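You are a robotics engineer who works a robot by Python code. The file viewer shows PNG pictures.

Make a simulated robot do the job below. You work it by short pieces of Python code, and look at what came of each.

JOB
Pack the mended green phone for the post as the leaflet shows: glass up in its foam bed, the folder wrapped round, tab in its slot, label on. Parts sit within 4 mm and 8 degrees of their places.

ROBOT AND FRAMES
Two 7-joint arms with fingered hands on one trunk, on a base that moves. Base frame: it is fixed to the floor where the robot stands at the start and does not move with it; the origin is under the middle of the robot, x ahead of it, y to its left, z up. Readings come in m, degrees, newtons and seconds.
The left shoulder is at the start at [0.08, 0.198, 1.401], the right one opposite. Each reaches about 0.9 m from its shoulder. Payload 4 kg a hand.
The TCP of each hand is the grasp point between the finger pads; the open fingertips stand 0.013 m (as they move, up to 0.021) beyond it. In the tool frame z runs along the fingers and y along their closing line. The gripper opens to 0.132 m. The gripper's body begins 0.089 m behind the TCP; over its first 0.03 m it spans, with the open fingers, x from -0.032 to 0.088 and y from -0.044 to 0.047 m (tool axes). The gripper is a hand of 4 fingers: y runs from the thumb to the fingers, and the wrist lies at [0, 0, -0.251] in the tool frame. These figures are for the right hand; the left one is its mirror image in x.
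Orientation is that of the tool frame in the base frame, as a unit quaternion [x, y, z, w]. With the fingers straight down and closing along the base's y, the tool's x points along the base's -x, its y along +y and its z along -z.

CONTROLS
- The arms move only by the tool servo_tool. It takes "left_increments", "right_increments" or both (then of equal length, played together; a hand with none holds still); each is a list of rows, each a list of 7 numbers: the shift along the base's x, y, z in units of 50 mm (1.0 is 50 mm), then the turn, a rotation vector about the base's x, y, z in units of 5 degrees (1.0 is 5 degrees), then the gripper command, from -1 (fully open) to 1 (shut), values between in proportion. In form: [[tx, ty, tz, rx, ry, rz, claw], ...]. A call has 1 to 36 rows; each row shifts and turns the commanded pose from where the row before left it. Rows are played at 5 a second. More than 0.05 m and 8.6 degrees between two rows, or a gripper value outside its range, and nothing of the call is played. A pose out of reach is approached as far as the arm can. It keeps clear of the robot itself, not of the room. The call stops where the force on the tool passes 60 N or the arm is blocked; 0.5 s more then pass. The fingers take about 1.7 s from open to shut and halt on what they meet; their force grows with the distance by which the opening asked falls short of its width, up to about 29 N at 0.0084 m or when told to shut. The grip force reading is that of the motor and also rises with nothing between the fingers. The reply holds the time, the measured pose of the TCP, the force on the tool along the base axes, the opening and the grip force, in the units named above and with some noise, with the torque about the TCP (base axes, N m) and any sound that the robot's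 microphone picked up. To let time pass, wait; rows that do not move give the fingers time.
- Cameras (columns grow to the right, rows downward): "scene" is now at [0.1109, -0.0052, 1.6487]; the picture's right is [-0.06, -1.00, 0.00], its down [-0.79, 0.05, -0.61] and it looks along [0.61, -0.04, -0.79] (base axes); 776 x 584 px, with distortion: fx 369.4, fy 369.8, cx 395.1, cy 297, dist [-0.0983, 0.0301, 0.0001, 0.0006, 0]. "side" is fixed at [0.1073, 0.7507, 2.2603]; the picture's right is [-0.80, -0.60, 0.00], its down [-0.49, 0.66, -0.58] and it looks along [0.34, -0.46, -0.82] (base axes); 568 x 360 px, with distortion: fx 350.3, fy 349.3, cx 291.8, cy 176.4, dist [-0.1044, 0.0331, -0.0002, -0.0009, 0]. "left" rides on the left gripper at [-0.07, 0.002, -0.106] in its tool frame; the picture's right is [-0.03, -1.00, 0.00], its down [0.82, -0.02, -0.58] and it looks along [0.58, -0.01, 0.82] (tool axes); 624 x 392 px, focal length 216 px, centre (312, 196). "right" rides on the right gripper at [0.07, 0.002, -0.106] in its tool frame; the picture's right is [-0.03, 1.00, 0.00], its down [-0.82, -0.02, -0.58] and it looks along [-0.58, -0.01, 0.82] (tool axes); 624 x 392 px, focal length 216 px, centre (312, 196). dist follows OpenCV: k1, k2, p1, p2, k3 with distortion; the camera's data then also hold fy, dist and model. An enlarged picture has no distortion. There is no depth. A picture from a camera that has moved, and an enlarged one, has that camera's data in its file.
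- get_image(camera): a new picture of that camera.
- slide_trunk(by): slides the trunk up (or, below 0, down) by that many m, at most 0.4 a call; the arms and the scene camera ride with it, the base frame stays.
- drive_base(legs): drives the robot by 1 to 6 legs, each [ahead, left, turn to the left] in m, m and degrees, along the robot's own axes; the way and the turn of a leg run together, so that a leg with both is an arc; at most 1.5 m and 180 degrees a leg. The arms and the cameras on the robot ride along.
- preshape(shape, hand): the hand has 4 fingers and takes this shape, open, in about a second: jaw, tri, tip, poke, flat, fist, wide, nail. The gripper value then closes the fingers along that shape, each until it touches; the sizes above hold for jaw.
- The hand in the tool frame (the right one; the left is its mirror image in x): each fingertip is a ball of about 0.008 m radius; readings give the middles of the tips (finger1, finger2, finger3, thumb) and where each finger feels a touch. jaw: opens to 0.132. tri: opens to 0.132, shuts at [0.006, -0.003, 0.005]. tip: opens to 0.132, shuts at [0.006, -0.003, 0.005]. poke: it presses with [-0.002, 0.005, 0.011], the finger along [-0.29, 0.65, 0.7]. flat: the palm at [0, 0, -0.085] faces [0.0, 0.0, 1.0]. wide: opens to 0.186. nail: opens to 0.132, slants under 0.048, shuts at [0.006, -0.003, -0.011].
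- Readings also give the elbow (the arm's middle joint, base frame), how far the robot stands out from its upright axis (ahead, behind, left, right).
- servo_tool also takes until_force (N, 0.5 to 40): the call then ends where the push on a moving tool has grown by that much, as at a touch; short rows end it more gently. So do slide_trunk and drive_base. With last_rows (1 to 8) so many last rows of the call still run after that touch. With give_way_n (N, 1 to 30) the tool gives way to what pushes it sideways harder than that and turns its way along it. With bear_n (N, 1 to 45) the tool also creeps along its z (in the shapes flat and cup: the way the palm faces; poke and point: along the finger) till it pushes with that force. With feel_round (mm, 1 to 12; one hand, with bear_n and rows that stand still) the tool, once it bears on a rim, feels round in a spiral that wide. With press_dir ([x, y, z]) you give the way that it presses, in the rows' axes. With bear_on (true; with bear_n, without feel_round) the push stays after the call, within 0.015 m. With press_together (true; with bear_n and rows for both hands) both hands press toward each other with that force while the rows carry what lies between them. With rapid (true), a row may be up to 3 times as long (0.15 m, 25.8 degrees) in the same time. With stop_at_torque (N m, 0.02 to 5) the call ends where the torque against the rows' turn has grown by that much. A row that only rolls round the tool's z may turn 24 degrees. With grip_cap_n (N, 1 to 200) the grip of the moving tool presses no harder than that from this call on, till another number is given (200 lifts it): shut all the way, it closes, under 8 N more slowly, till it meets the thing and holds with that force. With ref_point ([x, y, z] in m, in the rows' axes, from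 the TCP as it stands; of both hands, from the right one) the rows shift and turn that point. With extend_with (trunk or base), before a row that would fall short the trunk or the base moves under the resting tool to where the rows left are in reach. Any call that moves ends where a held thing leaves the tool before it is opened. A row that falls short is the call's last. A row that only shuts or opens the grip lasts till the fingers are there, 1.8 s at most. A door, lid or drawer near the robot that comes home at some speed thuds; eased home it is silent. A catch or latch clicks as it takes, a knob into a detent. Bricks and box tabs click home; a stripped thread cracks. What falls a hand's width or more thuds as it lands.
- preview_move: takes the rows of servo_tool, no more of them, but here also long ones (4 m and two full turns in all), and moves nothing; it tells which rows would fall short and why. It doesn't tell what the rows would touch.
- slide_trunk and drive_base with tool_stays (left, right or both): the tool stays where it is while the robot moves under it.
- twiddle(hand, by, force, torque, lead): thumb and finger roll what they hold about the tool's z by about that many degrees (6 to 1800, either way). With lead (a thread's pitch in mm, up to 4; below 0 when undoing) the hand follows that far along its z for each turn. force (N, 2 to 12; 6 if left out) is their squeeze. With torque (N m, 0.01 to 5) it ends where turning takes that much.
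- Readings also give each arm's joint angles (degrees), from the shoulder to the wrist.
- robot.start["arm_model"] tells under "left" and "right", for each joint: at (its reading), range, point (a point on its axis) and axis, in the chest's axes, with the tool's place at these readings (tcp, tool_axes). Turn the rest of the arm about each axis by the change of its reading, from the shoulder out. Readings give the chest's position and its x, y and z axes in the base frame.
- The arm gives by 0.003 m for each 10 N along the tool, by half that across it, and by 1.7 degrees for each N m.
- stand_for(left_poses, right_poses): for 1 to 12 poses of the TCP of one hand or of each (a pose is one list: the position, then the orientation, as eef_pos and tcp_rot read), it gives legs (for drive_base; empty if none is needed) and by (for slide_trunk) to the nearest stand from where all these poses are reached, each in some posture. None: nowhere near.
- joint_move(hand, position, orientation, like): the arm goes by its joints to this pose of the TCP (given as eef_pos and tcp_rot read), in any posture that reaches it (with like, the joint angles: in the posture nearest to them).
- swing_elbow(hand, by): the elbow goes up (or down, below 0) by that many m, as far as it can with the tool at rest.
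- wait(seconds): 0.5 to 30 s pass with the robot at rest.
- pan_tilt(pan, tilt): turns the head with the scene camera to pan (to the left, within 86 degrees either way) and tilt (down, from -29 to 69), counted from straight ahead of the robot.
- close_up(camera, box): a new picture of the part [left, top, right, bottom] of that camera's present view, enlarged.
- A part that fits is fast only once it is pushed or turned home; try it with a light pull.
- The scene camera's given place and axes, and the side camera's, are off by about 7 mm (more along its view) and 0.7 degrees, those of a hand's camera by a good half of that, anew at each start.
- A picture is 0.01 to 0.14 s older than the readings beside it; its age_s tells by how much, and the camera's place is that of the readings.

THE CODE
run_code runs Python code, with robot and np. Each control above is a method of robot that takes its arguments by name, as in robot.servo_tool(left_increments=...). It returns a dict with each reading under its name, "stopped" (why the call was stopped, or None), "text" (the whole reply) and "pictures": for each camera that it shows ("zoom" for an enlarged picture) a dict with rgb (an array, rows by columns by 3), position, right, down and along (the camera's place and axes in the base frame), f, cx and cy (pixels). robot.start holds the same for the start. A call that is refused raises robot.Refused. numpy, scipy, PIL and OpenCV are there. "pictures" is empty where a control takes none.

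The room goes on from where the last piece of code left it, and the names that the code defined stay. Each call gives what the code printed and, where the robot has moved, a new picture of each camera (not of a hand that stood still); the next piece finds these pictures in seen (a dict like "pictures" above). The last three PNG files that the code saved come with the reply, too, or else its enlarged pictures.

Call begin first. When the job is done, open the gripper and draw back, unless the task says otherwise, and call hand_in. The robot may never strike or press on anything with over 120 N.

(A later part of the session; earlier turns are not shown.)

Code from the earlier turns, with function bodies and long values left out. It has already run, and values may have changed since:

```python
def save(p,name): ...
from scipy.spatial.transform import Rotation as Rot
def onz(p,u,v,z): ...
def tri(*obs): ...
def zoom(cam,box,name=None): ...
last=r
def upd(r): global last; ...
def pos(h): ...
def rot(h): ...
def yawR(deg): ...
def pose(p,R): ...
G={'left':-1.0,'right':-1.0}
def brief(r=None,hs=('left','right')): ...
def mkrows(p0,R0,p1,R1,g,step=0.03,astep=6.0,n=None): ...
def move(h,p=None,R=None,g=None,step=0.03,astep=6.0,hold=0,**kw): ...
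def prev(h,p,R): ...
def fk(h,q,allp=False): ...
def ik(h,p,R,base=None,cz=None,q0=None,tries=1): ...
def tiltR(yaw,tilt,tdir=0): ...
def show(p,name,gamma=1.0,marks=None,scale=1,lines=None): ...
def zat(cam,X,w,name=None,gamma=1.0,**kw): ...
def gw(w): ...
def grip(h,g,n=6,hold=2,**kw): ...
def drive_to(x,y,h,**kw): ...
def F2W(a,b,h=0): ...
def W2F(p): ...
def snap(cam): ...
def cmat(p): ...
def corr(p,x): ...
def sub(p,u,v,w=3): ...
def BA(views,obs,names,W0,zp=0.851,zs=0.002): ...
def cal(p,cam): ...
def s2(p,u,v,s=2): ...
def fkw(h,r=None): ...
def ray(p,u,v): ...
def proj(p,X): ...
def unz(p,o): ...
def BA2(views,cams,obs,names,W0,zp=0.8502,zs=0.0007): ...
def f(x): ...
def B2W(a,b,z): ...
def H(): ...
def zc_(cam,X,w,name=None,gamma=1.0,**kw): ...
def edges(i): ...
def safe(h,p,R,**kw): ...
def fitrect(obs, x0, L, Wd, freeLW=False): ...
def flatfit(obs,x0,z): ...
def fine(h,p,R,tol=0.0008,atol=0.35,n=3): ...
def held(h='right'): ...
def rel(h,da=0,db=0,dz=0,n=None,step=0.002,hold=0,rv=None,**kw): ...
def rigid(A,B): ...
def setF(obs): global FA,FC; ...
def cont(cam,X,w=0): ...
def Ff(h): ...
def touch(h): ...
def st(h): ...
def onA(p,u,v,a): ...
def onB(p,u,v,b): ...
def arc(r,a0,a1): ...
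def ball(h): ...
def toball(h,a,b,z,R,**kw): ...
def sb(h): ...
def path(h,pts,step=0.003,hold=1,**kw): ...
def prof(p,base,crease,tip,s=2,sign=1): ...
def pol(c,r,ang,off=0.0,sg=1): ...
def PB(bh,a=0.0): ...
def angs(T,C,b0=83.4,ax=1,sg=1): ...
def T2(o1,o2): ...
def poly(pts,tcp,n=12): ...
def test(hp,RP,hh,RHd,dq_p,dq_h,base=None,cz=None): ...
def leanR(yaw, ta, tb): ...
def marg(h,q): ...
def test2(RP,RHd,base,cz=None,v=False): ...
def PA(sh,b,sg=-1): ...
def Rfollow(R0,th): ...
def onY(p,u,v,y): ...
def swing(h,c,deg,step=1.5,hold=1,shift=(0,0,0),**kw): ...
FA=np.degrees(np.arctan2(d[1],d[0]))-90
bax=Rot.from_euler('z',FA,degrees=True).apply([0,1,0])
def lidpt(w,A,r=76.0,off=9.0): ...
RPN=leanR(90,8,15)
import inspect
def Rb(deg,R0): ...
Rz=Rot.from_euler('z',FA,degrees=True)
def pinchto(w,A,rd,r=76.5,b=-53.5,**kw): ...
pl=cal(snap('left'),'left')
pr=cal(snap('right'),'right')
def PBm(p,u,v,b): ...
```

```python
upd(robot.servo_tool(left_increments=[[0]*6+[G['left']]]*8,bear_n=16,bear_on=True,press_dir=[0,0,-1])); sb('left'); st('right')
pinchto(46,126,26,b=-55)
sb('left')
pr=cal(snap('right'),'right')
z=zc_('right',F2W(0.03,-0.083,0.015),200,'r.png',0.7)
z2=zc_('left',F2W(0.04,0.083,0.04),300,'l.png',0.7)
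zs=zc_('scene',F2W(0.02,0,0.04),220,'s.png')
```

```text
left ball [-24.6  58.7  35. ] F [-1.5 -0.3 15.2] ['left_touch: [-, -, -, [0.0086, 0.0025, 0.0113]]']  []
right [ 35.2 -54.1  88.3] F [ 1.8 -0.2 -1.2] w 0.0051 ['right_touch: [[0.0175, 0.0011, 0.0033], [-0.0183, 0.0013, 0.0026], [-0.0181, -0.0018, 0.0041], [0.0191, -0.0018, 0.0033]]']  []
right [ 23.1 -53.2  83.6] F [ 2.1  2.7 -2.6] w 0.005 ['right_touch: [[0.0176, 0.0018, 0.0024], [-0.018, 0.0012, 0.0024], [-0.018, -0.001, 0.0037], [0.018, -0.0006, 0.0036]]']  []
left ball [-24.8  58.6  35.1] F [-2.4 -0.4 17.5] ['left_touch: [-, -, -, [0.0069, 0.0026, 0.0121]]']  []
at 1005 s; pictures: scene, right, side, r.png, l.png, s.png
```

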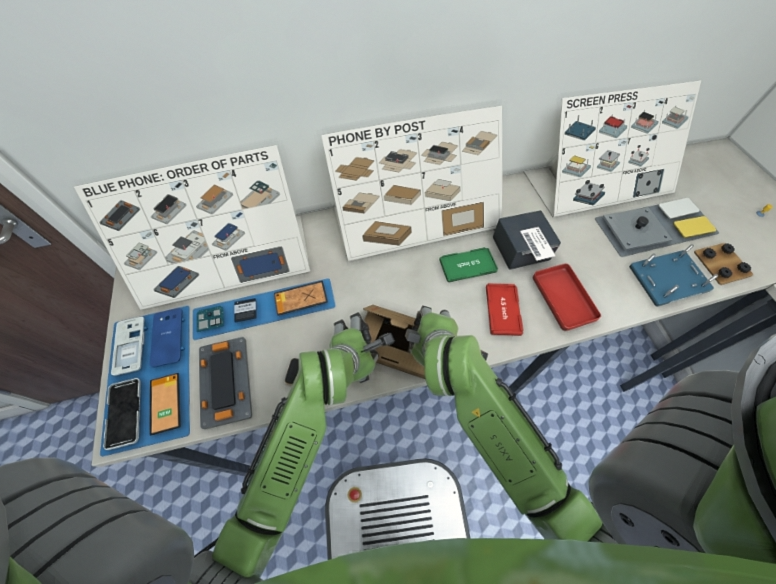

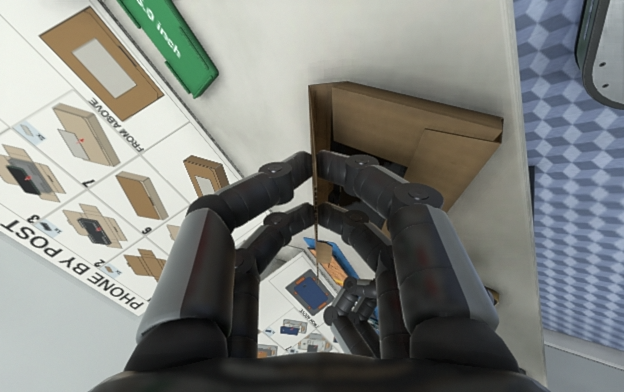

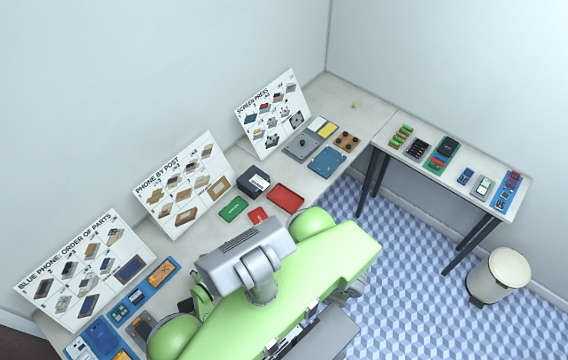

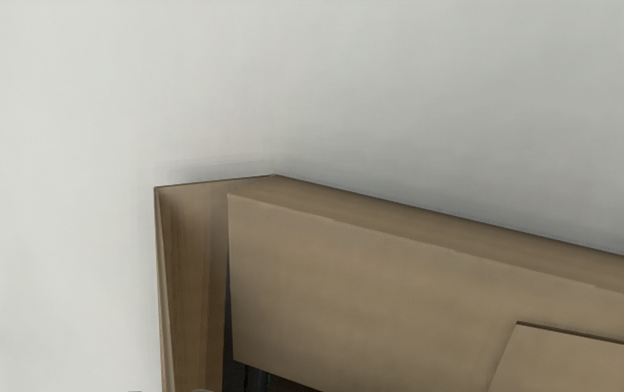

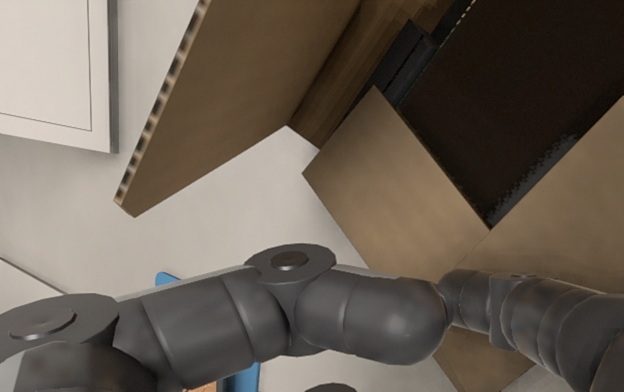

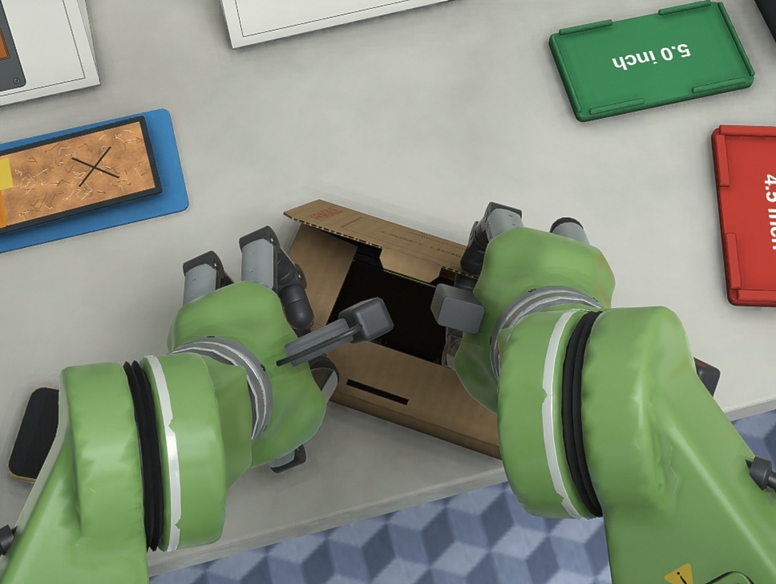

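```python
C=onB(z,155,187,-0.0834)*1000; B=onB(z,273,174,-0.0834)*1000
print(C,B,np.degrees(np.arctan2(C[2]-B[2],C[0]-B[0])),np.linalg.norm(C-B))
print('left crease',T2((z2,286,125),(zs,320,199)))
print('left edge corner',T2((z2,114,201),(zs,283,214)))
print('left end flap corner',T2((z2,302,174),(zs,302,225)))
print(last['left_fingertips'] if 'left_fingertips' in last else [k for k in last.keys()])
```

```text
[ 71.4072 -83.4     17.9051] [ 49.7797 -83.4     -1.1071] 41.31770188832216 28.796022467257625
left crease (array([71.6, 79.1, 21.8]), [0.0007, 0.0007])
left edge corner (array([21.7, 77.9, 92.8]), [0.0018, 0.0018])
left end flap corner (array([46.2, 80.7, 30.7]), [0.0002, 0.0002])
[[-0.0184, 0.0114, -0.0322], [0.0178, 0.0113, -0.0332], [0.0181, -0.0114, -0.0328], [-0.0011, 0.0021, 0.0049]]
at 1005 s; pictures: none, as the robot has not moved
```

```python
pinchto(53,131,31,b=-52.5)
pinchto(60,135,35,b=-52.5)
sb('left')
z=zc_('right',F2W(0.03,-0.083,0.015),200,'r.png',0.7)
z2=zc_('left',F2W(0.04,0.083,0.04),300,'l.png',0.7)
zs=zc_('scene',F2W(0.02,0,0.04),220,'s.png')
```

```text
right [ 17.9 -54.1  83.6] F [ 1.2  1.5 -1.9] w 0.0047 ['right_touch: [[0.0179, 0.001, 0.0033], [-0.0182, 0.0012, 0.0027], [-0.0179, -0.0012, 0.0026], [0.0188, -0.001, 0.0029]]']  []
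right [ 10.3 -53.4  79.5] F [ 2.3 -3.7 -2.2] w 0.0047 ['right_touch: [[0.0175, 0.0011, 0.0021], [-0.0179, 0.0011, 0.0031], [-0.0177, -0.0006, 0.0036], [0.0185, -0.0014, 0.0031]]']  []
left ball [-23.9  59.9  35.6] F [-0.4  2.4 15.1] ['left_touch: [-, -, -, [0.008, 0.0006, 0.0116]]']  []
at 1008 s; pictures: scene, right, side, r.png, l.png, s.png
```

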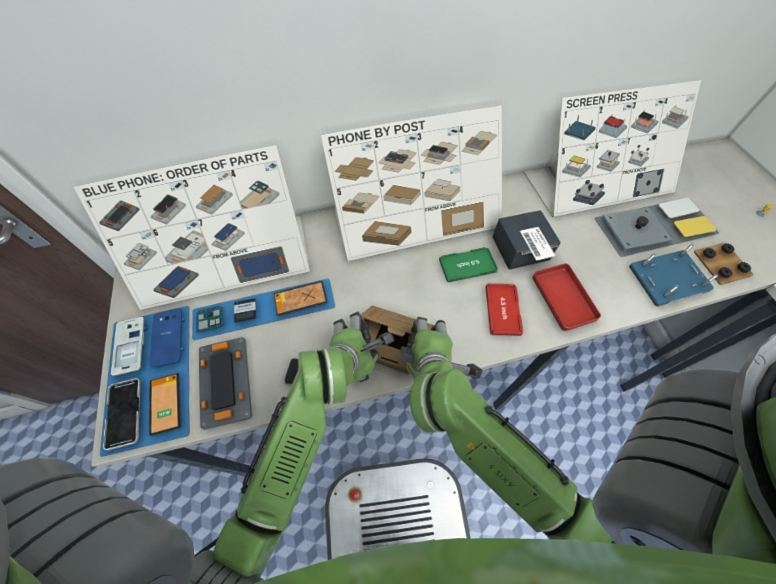

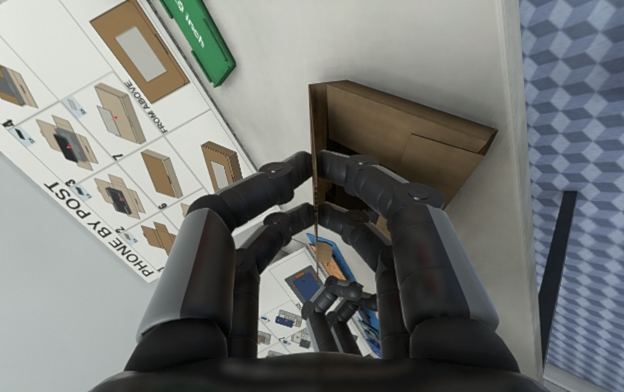

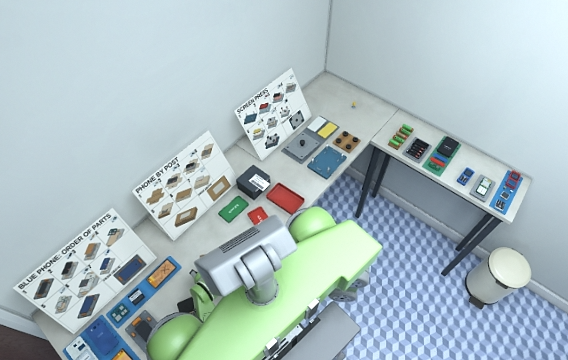

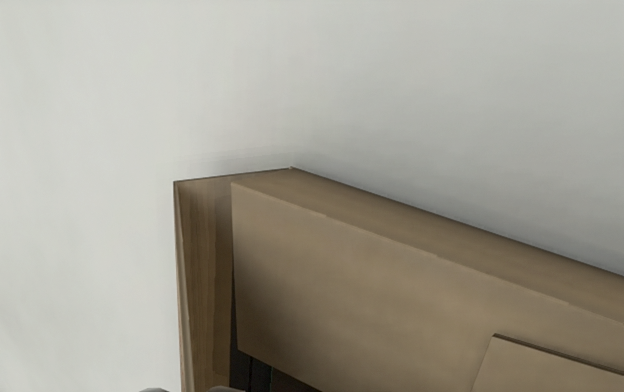

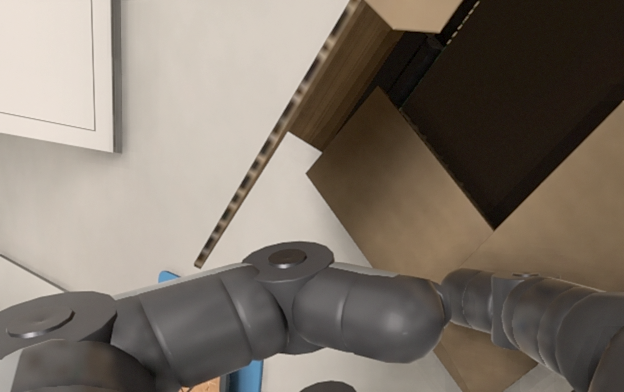

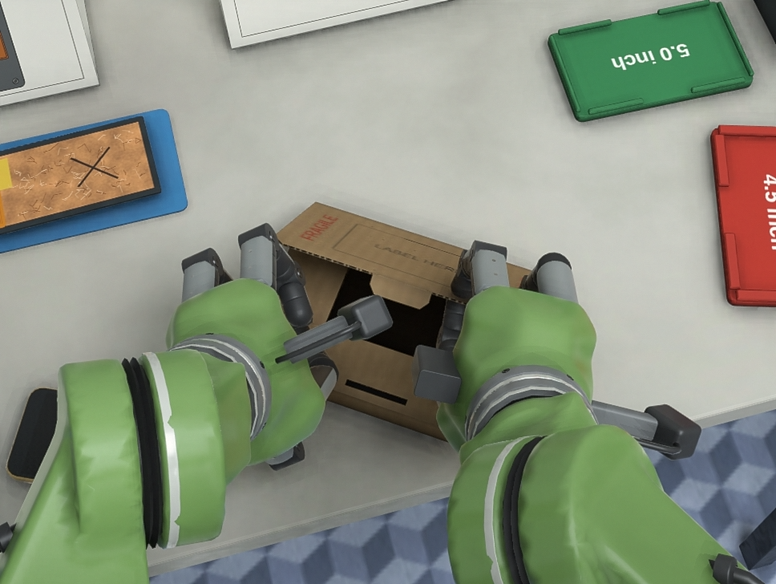

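```python
pinchto(67,133,34,b=-54)
z=zc_('right',F2W(0.03,-0.083,0.015),200,'r0.png',0.7)
pinchto(56,131,31,b=-54)
pinchto(46,127,28,b=-54)
sb('left')
z=zc_('right',F2W(0.03,-0.083,0.015),200,'r.png',0.7)
zs=zc_('scene',F2W(0.02,0,0.04),220,'s.png')
```

```text
right [  8.5 -53.2  84.2] F [ 1.6 -2.2 -2.8] w 0.0047 ['right_touch: [[0.0176, 0.0011, 0.0029], [-0.0178, 0.0018, 0.0035], [-0.0184, -0.0012, 0.0032], [0.0187, -0.0014, 0.0023]]']  []
right [ 15.8 -54.4  82.9] F [ 0.8 -0.9 -1.4] w 0.0041 ['right_touch: [[0.0181, 0.0014, 0.0034], [-0.0183, 0.0012, 0.0036], [-0.018, -0.0006, 0.003], [0.0196, -0.0003, 0.0021]]']  []
right [ 23.7 -52.8  84.1] F [-0.1 -2.1 -0.4] w 0.0041 ['right_touch: [[0.0182, 0.0005, 0.0032], [-0.0182, 0.0011, 0.0033], [-0.0181, -0.0007, 0.0029], [0.0188, -0.0007, 0.0025]]']  []
left ball [-23.5  59.7  33.8] F [-0.8  1.  16.1] ['left_touch: [-, -, -, [0.008, 0.0004, 0.0122]]']  []
at 1012 s; pictures: scene, right, side, r0.png, r.png, s.png
```

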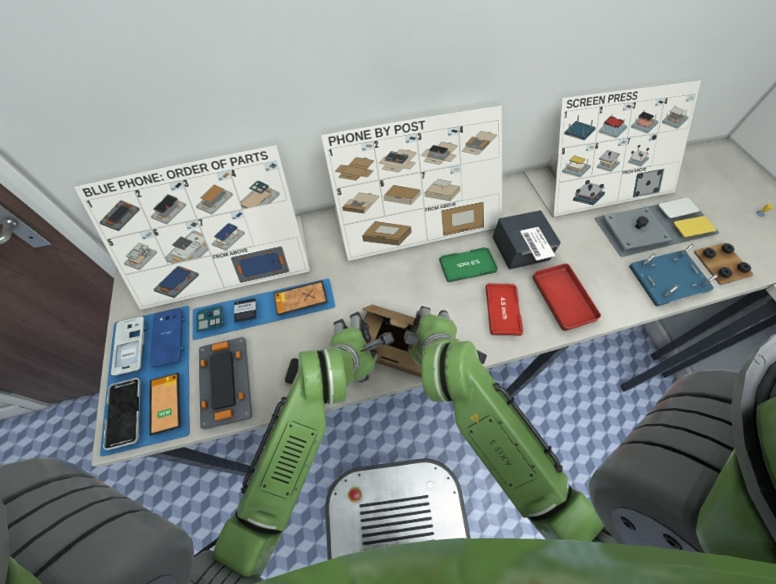

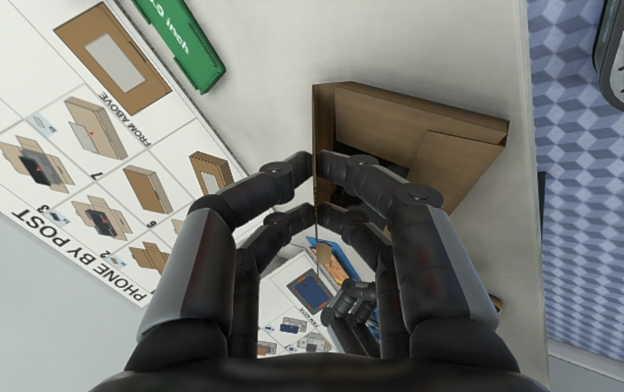

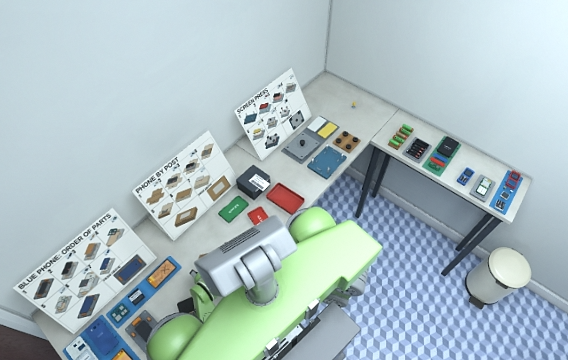

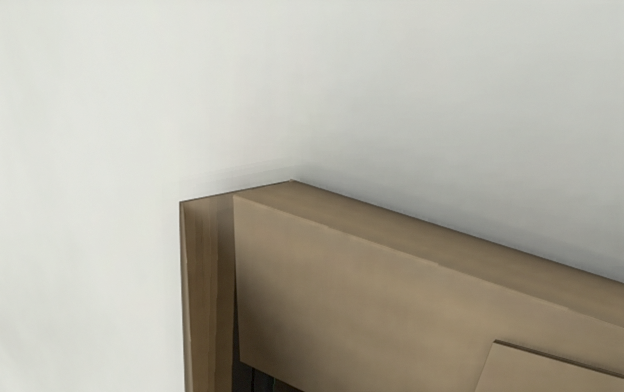

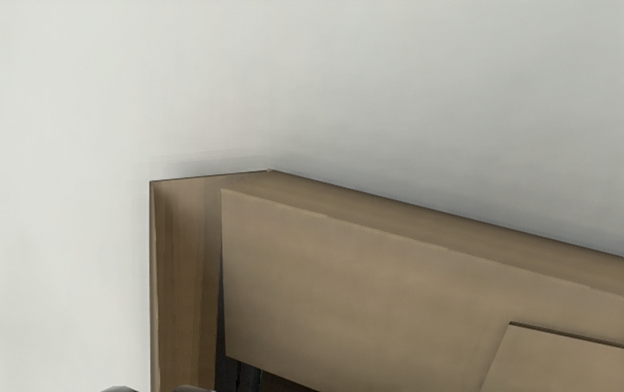

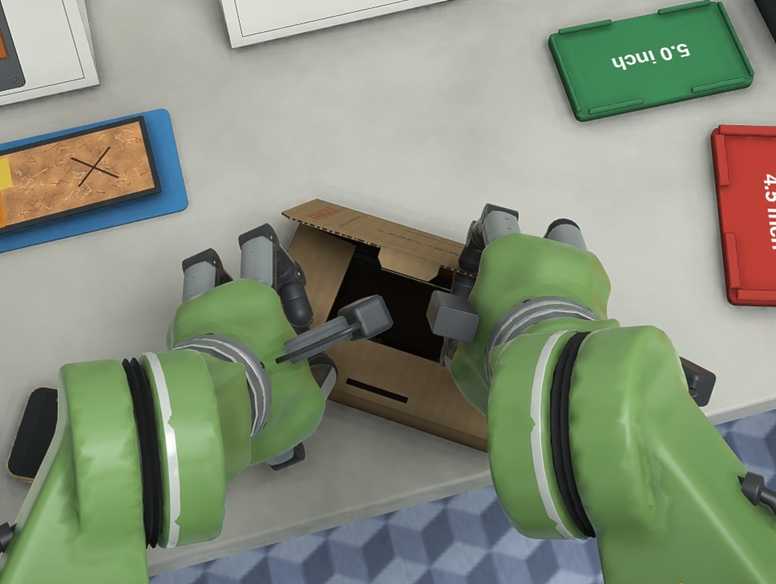

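```python
grip('right',gw(0.024),n=5,hold=2); st('right')
zt=rot('right').apply([0,0,1])
move('right',pos('right')-zt*0.04,step=0.006,hold=1); st('right')
RS=leanR(90,0,15)
move('right',F2W(0.012,-0.065,0.145),RS,step=0.01,astep=4,hold=2); st('right'); sb('left')
z=zc_('right',F2W(0.01,-0.05,0.03),300,'r.png',0.7)
zs=zc_('scene',F2W(0.02,0,0.04),220,'s.png')
```

```text
right [ 23.4 -52.4  83.8] F [-0.2 -0.6  0.3] w 0.0259 []  []
right [  2.4 -62.  115.5] F [0.1 0.7 0.2] w 0.0259 []  []
right [ 12.4 -64.6 146.2] F [-1.   0.2 -0.8] w 0.026 []  []
left ball [-23.1  60.1  33.7] F [ 0.4  1.5 16.7] ['left_touch: [-, -, -, [0.007, 0.0007, 0.0107]]']  []
at 1019 s; pictures: scene, right, side, r.png, s.png
```

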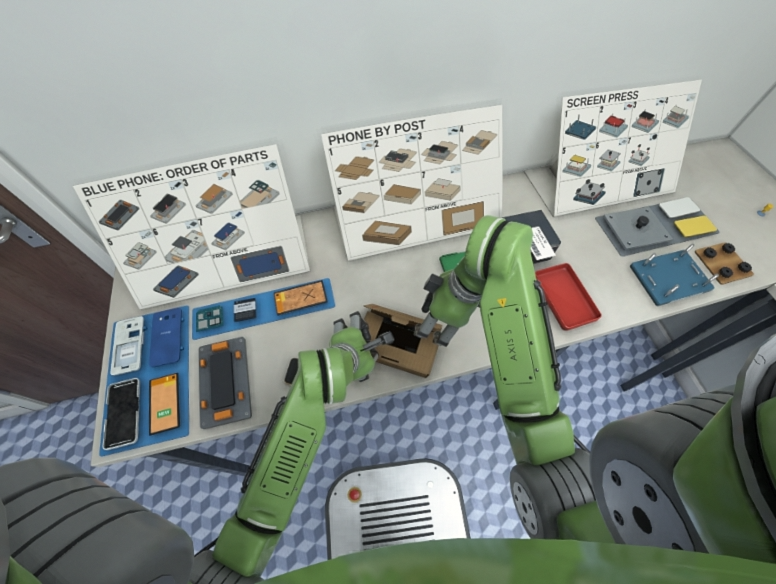

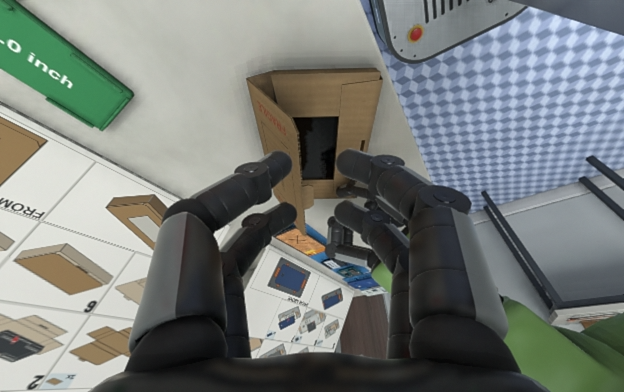

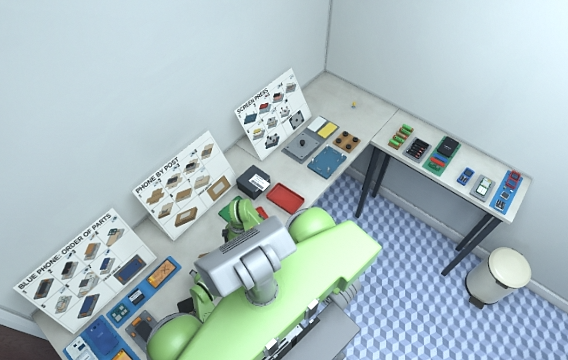

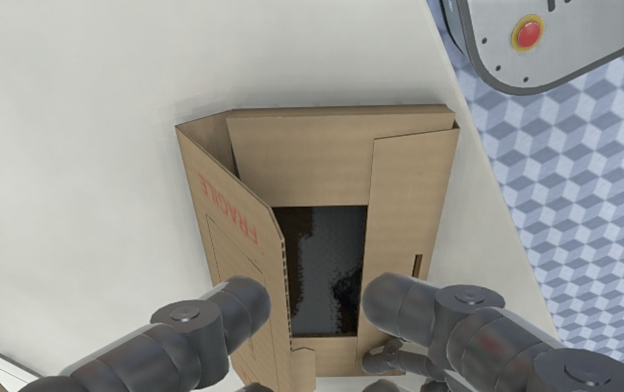

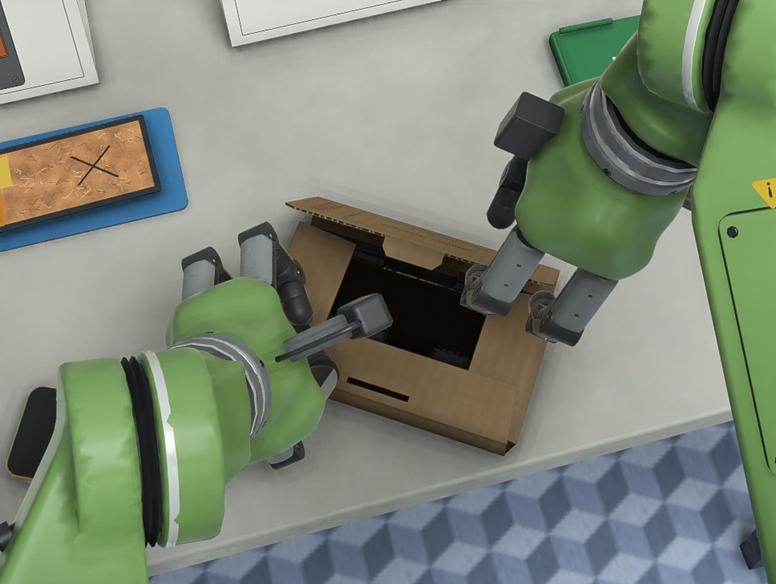

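```python
print('crease R',T2((z,175,126),(zs,560,269)))
print('flap2 crease R',T2((z,460,127),(zs,507,443)))
print('flap2 tip R',T2((z,374,139),(zs,519,390)))
upd(robot.preshape(shape='wide',hand='right')); G['right']=-1
print(last['right_fingertips'],last['right_grip_width']); st('right'); sb('left')
show(snap('right'),'r.png',scale=2)
zs=zc_('scene',F2W(0.02,0,0.04),260,'s.png')
```

```text
crease R (array([ 72.8, -84.5,  19.2]), [0.0002, 0.0002])
flap2 crease R (array([-50.8, -83.8,  28.1]), [0.0001, 0.0001])
flap2 tip R (array([-15.6, -80.6,  26.7]), [0.0013, 0.0013])
[[0.0188, 0.1006, -0.0116], [-0.0186, 0.101, -0.0116], [-0.0179, -0.1008, -0.0107], [0.0187, -0.0974, -0.0099]] 0.1628
right [ 12.9 -64.6 146.4] F [-0.2 -0.5  0.8] w 0.1628 []  []
left ball [-23.2  59.5  33.7] F [-0.3 -0.4 14.8] ['left_touch: [-, -, -, [0.0075, 0.0008, 0.0109]]']  []
at 1020 s; pictures: scene, right, side, r.png, s.png
```

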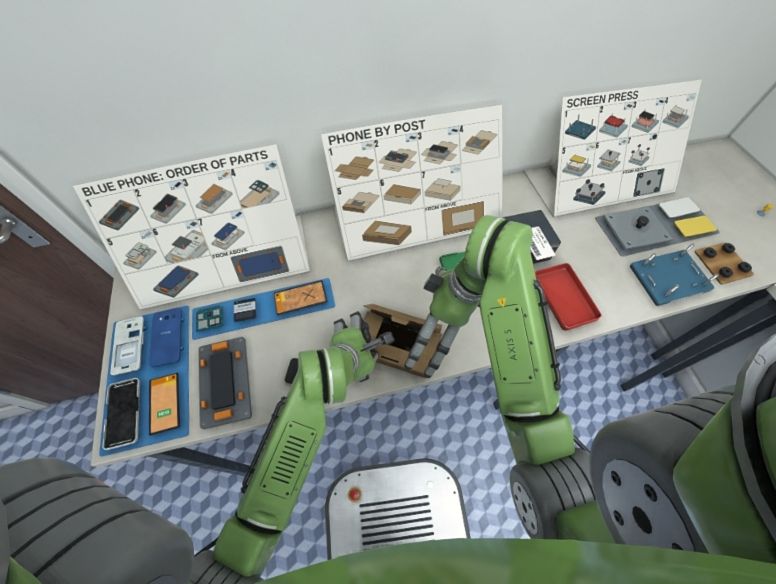

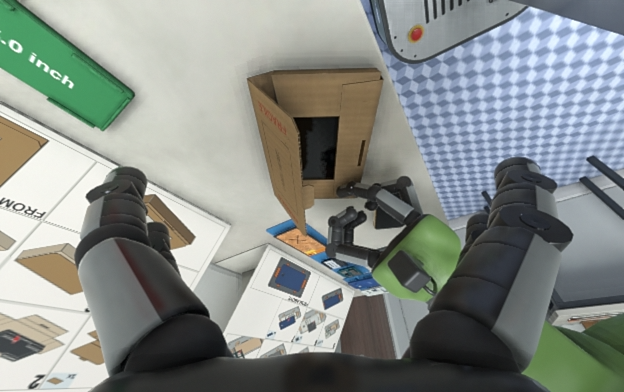

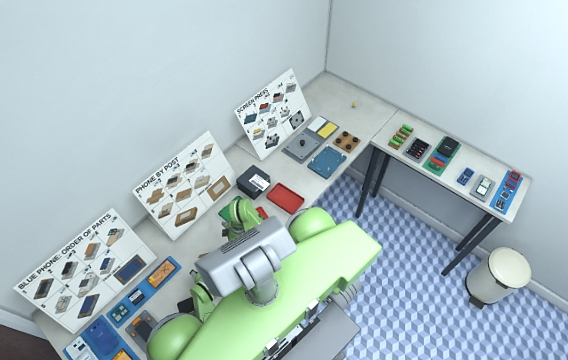

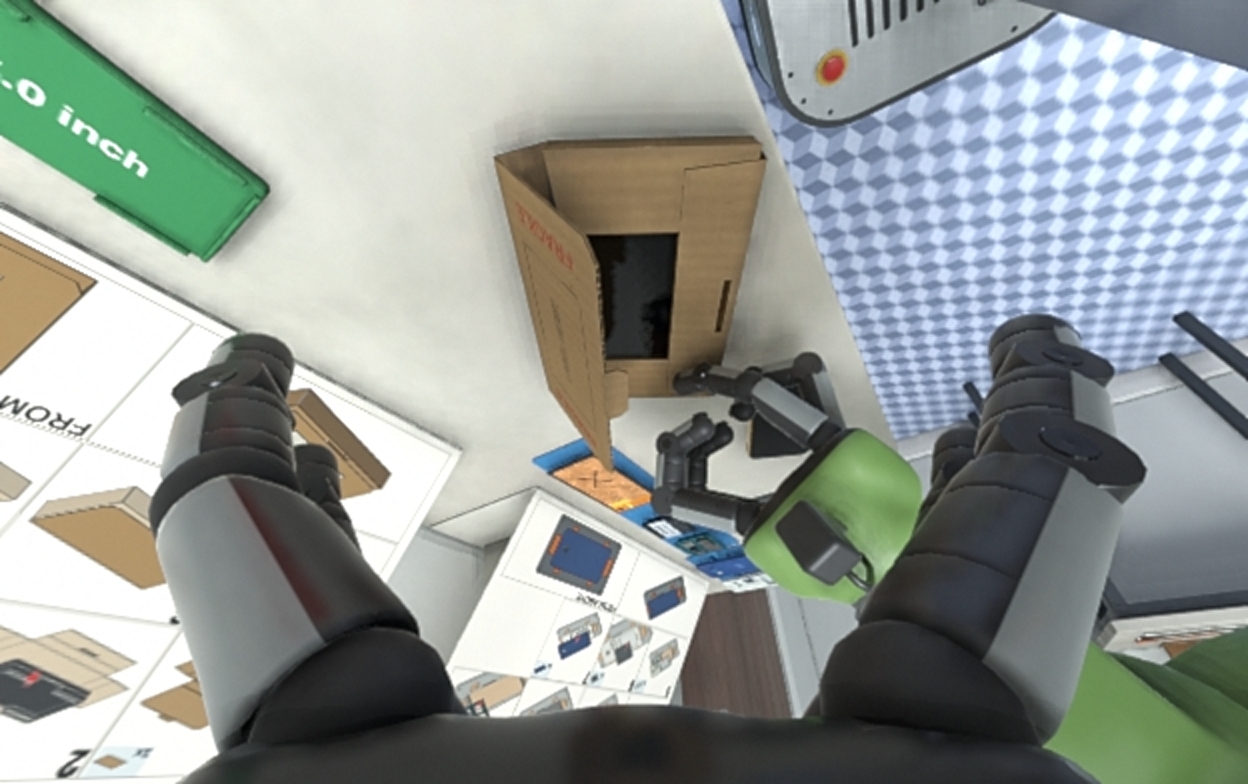

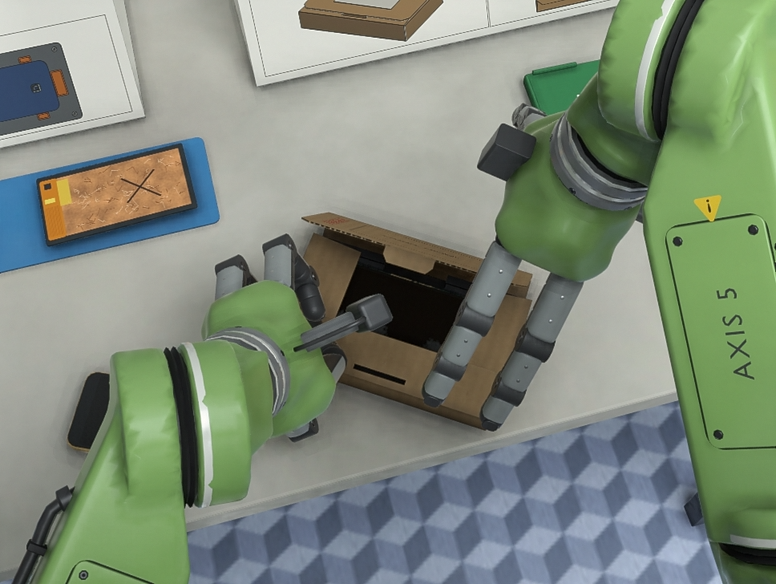

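```python
tab=[]
for g in [-1,-0.8,-0.6,-0.45,-0.3,-0.15,0.0]:
    grip('right',g,n=2,hold=3)
    ft=np.array(last['right_fingertips']); tab.append((g,np.abs(ft[:,1]).mean(),ft[:,2].mean(),last['right_grip_width']))
    print(g,(ft*1000).round(1).tolist(),last['right_grip_width'])
    if g==-0.15: show(snap('right'),'r1.png',scale=2)
grip('right',-0.6,n=2,hold=4); ft=np.array(last['right_fingertips']); print((ft*1000).round(1).tolist(),last['right_grip_width'])
show(snap('right'),'r2.png',scale=2)
```

```text
-1 [[17.7, 102.2, -12.2], [-17.9, 101.8, -13.3], [-17.7, -102.0, -12.7], [18.0, -101.0, -13.5]] 0.1856
-0.8 [[17.6, 91.1, -5.9], [-18.0, 90.9, -6.8], [-18.3, -92.3, -6.0], [18.5, -91.1, -7.1]] 0.1694
-0.6 [[18.2, 82.1, 1.0], [-17.4, 81.7, 1.9], [-18.5, -82.2, 0.5], [18.7, -82.2, 1.3]] 0.1462
-0.45 [[17.4, 75.4, 3.8], [-17.8, 74.6, 5.4], [-17.4, -76.0, 3.9], [18.1, -74.3, 3.8]] 0.1315
-0.3 [[18.0, 68.0, 4.8], [-18.0, 68.1, 6.1], [-18.3, -68.0, 5.4], [19.4, -67.5, 4.7]] 0.1197
-0.15 [[18.5, 61.1, 5.2], [-18.6, 60.9, 4.9], [-17.9, -62.3, 5.6], [18.4, -61.9, 5.2]] 0.1068
0.0 [[17.9, 54.9, 5.2], [-18.7, 55.5, 5.5], [-17.6, -54.6, 5.5], [18.7, -54.0, 5.8]] 0.0925
[[18.4, 82.0, 0.2], [-17.9, 81.4, 1.2], [-17.7, -82.1, 0.9], [19.3, -82.7, 0.2]] 0.1467
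at 1036 s; pictures: scene, right, side, r1.png, r2.png
```

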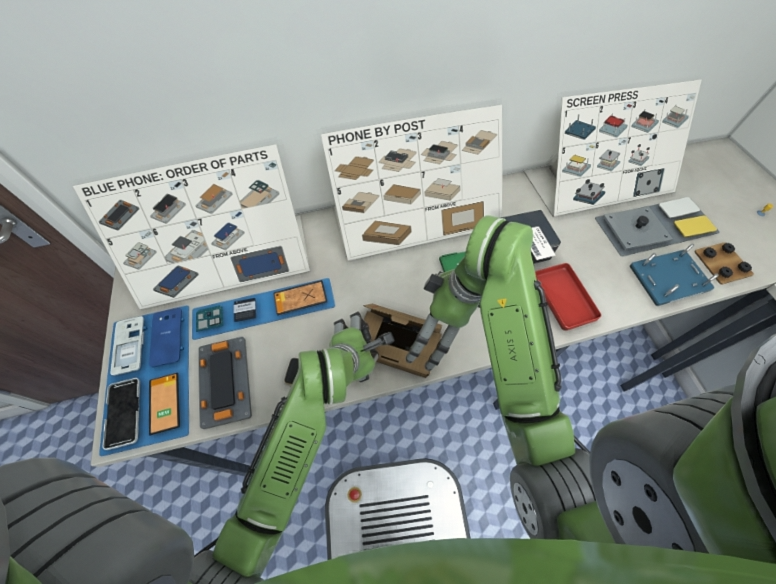

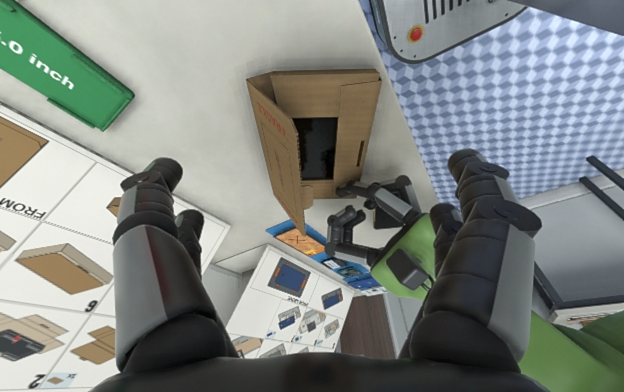

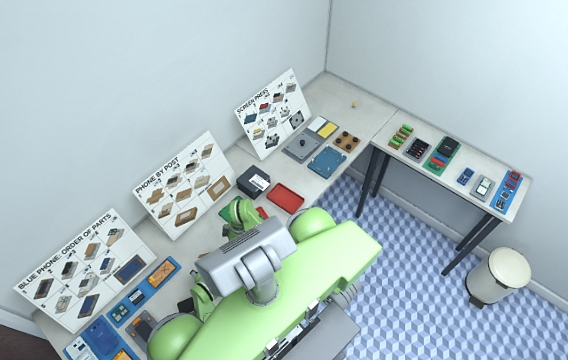

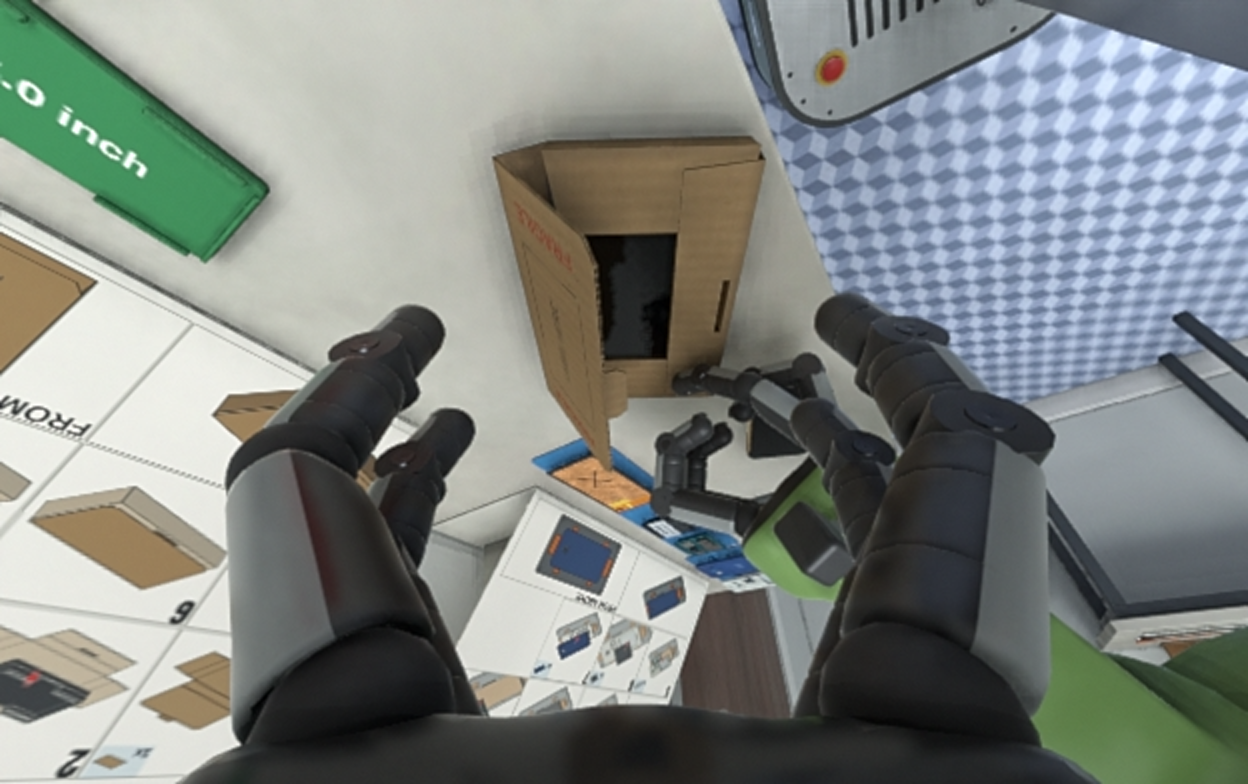

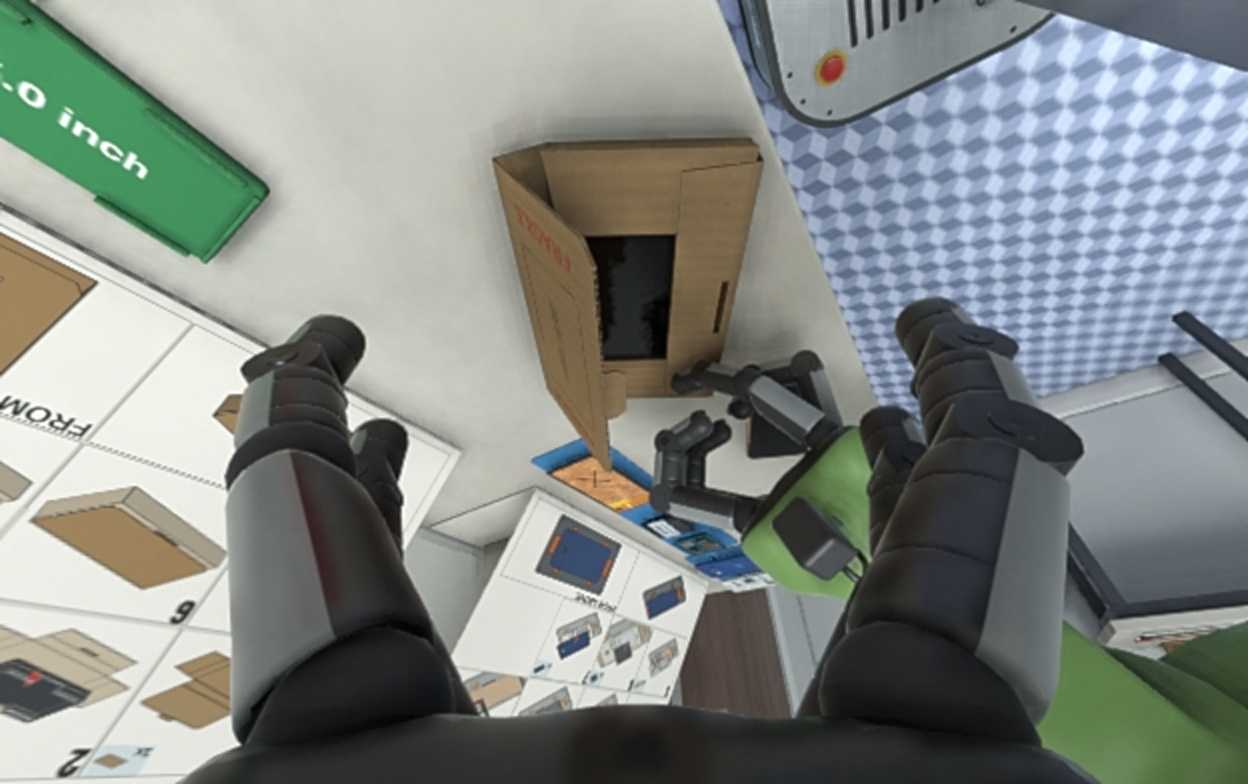

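```python
safe('right',F2W(0.011,-0.054,0.075),RS,step=0.008,hold=1); st('right')
safe('right',F2W(0.011,-0.046,0.0225),RS,step=0.004,hold=2,until_force=3); st('right'); sb('left')
def tipsF(h): return np.array([W2F(pos(h)+rot(h).apply(t))*1000 for t in last[h+'_fingertips']]).round(1)
print(tipsF('right'))
show(snap('right'),'r.png',scale=2); show(snap('left'),'l.png',scale=2)
zs=zc_('scene',F2W(0.02,0,0.04),220,'s.png')
```

```text
right [ 11.2 -52.7  73.2] F [-0.3 -0.3  0.8] w 0.1467 []  []
right [ 11.6 -46.5  23.8] F [-0.4 -0.1 -0.1] w 0.1467 []  []
left ball [-22.   59.2  34.8] F [ 0.8  0.1 15.2] ['left_touch: [-, -, -, [0.0065, 0.0017, 0.0111]]']  []
[[-70.4 -64.3  18.9]
 [-69.8 -29.   27.3]
 [ 93.7 -29.2  27.4]
 [ 94.3 -65.1  18.6]]
at 1041 s; pictures: scene, right, side, r.png, l.png, s.png
```

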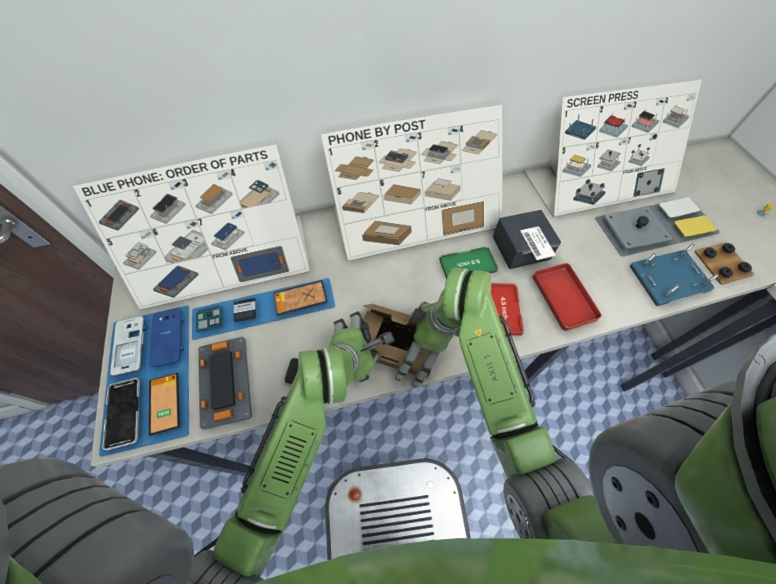

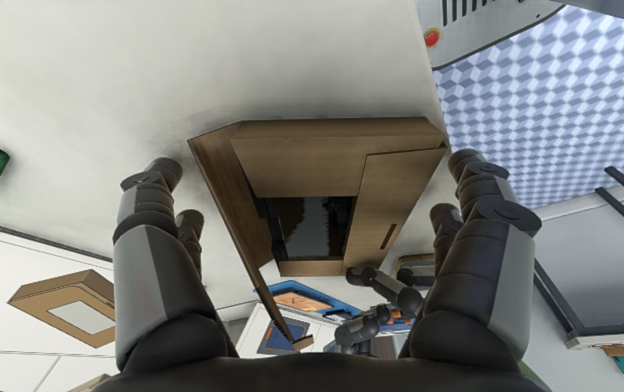

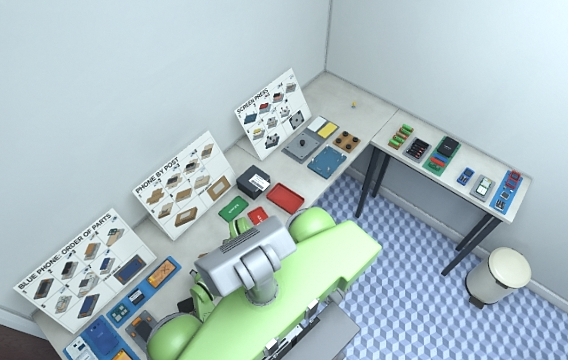

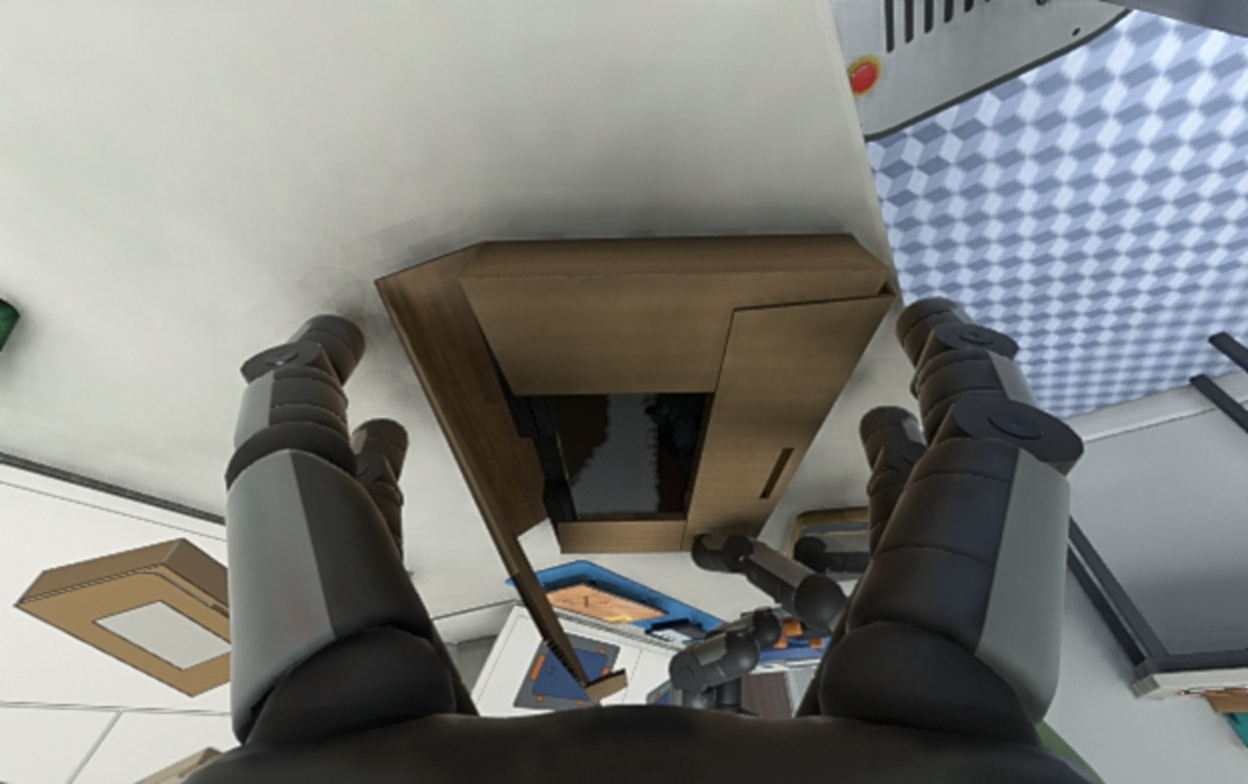

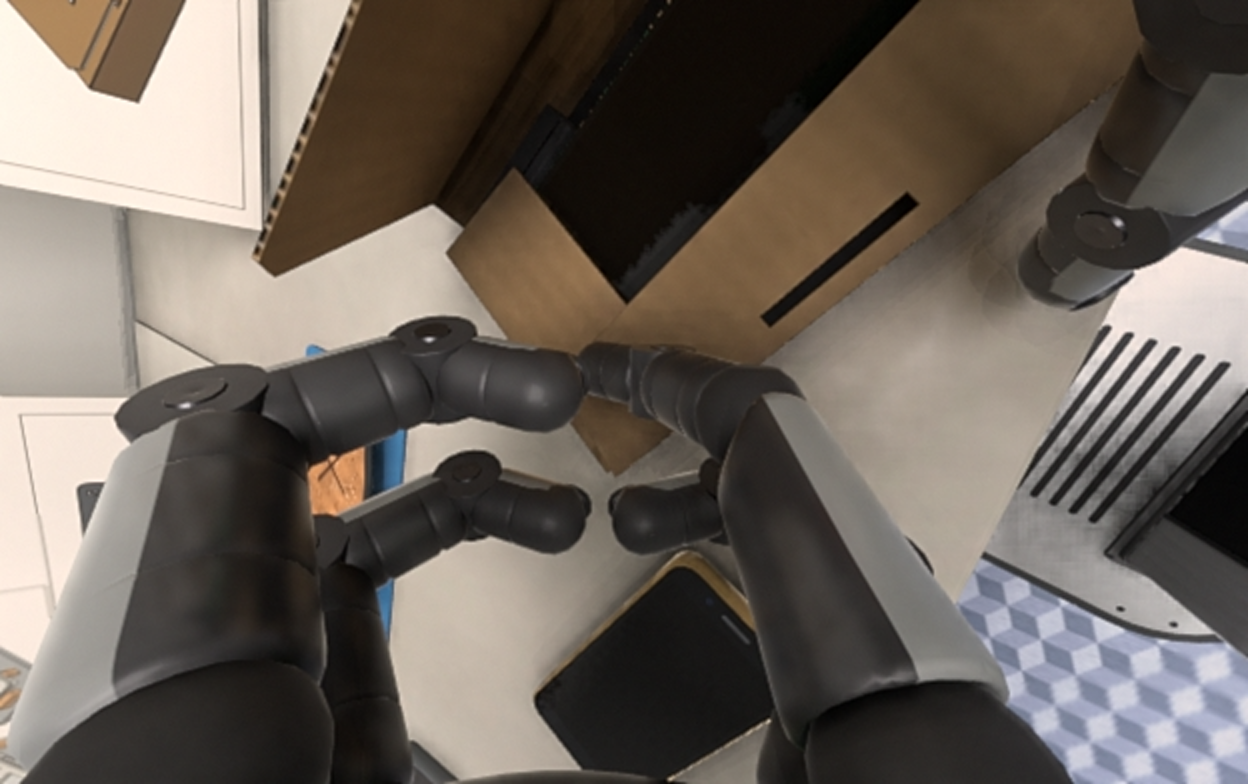

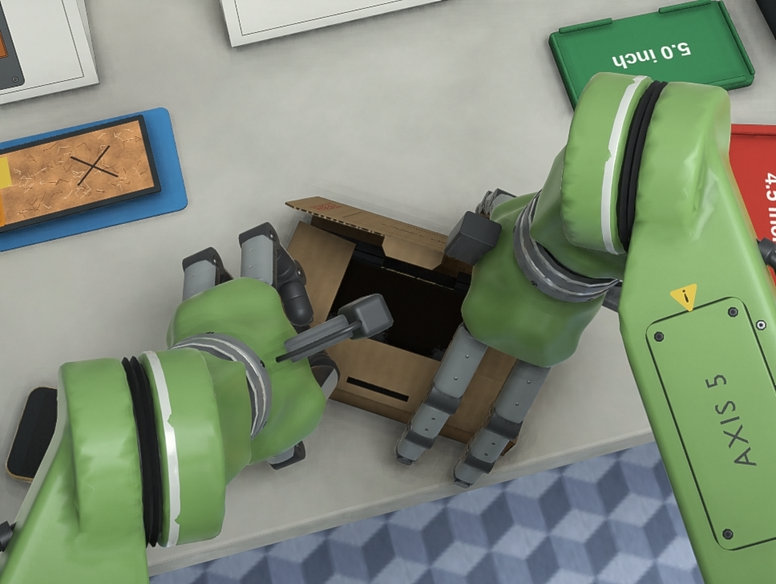

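```python
RS=leanR(90,0,10)
move('right',F2W(0.0115,-0.046,0.0195),RS,step=0.002,astep=1.5,hold=2); st('right'); print(tipsF('right'))
def sq(w,da=0.0,dz=0.0,n=6,hold=3,**kw):
    g=1-2*w/0.186; d=Rz.apply([da,0,dz])
    rows=[list(map(float,d/n/0.05))+[0,0,0,float(x)] for x in np.linspace(G['right'],g,n+1)[1:]]+[[0]*6+[float(g)]]*hold
    G['right']=g
    upd(robot.servo_tool(right_increments=rows,**kw)); st('right'); print(tipsF('right'),last['right_grip_force'])
sq(0.130,0.0)
sq(0.120,-0.003)
sb('left')
show(snap('right'),'r.png',scale=2); show(snap('left'),'l.png',scale=2)
zs=zc_('scene',F2W(0.02,0,0.04),220,'s.png')
```

```text
right [ 12.7 -46.1  19.8] F [-1.1  0.2 -0.8] w 0.1467 []  []
[[-69.3 -64.1  16. ]
 [-68.7 -28.2  21.3]
 [ 94.8 -28.5  22.4]
 [ 95.4 -65.1  16.7]]
right [ 13.  -46.   19.7] F [-0.3  0.4 -0.6] w 0.1303 []  []
[[-59.1 -63.   11.1]
 [-59.9 -27.3  17.9]
 [ 86.6 -27.7  18.7]
 [ 86.2 -64.2  12. ]] 0.1
right [  8.9 -46.4  18.4] F [-0.9 -0.1  1.7] w 0.1173 ['right_touch: [[0.0185, 0.0586, 0.0029], [-0.0176, 0.0584, 0.0027], [-0.0189, -0.0581, -0.0016], [0.019, -0.0564, -0.0074]]']  []
[[-56.  -63.5   9.5]
 [-56.  -27.8  14.3]
 [ 72.4 -27.4  16.3]
 [ 72.6 -64.1   8.8]] 0.0
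left ball [-23.7  59.7  33.6] F [ 0.1 -0.2 15.4] ['left_touch: [[-0.023, 0.0414, -0.0235], -, -, [0.0081, 0.0012, 0.0119]]']  []
at 1049 s; pictures: scene, right, side, r.png, l.png, s.png
```

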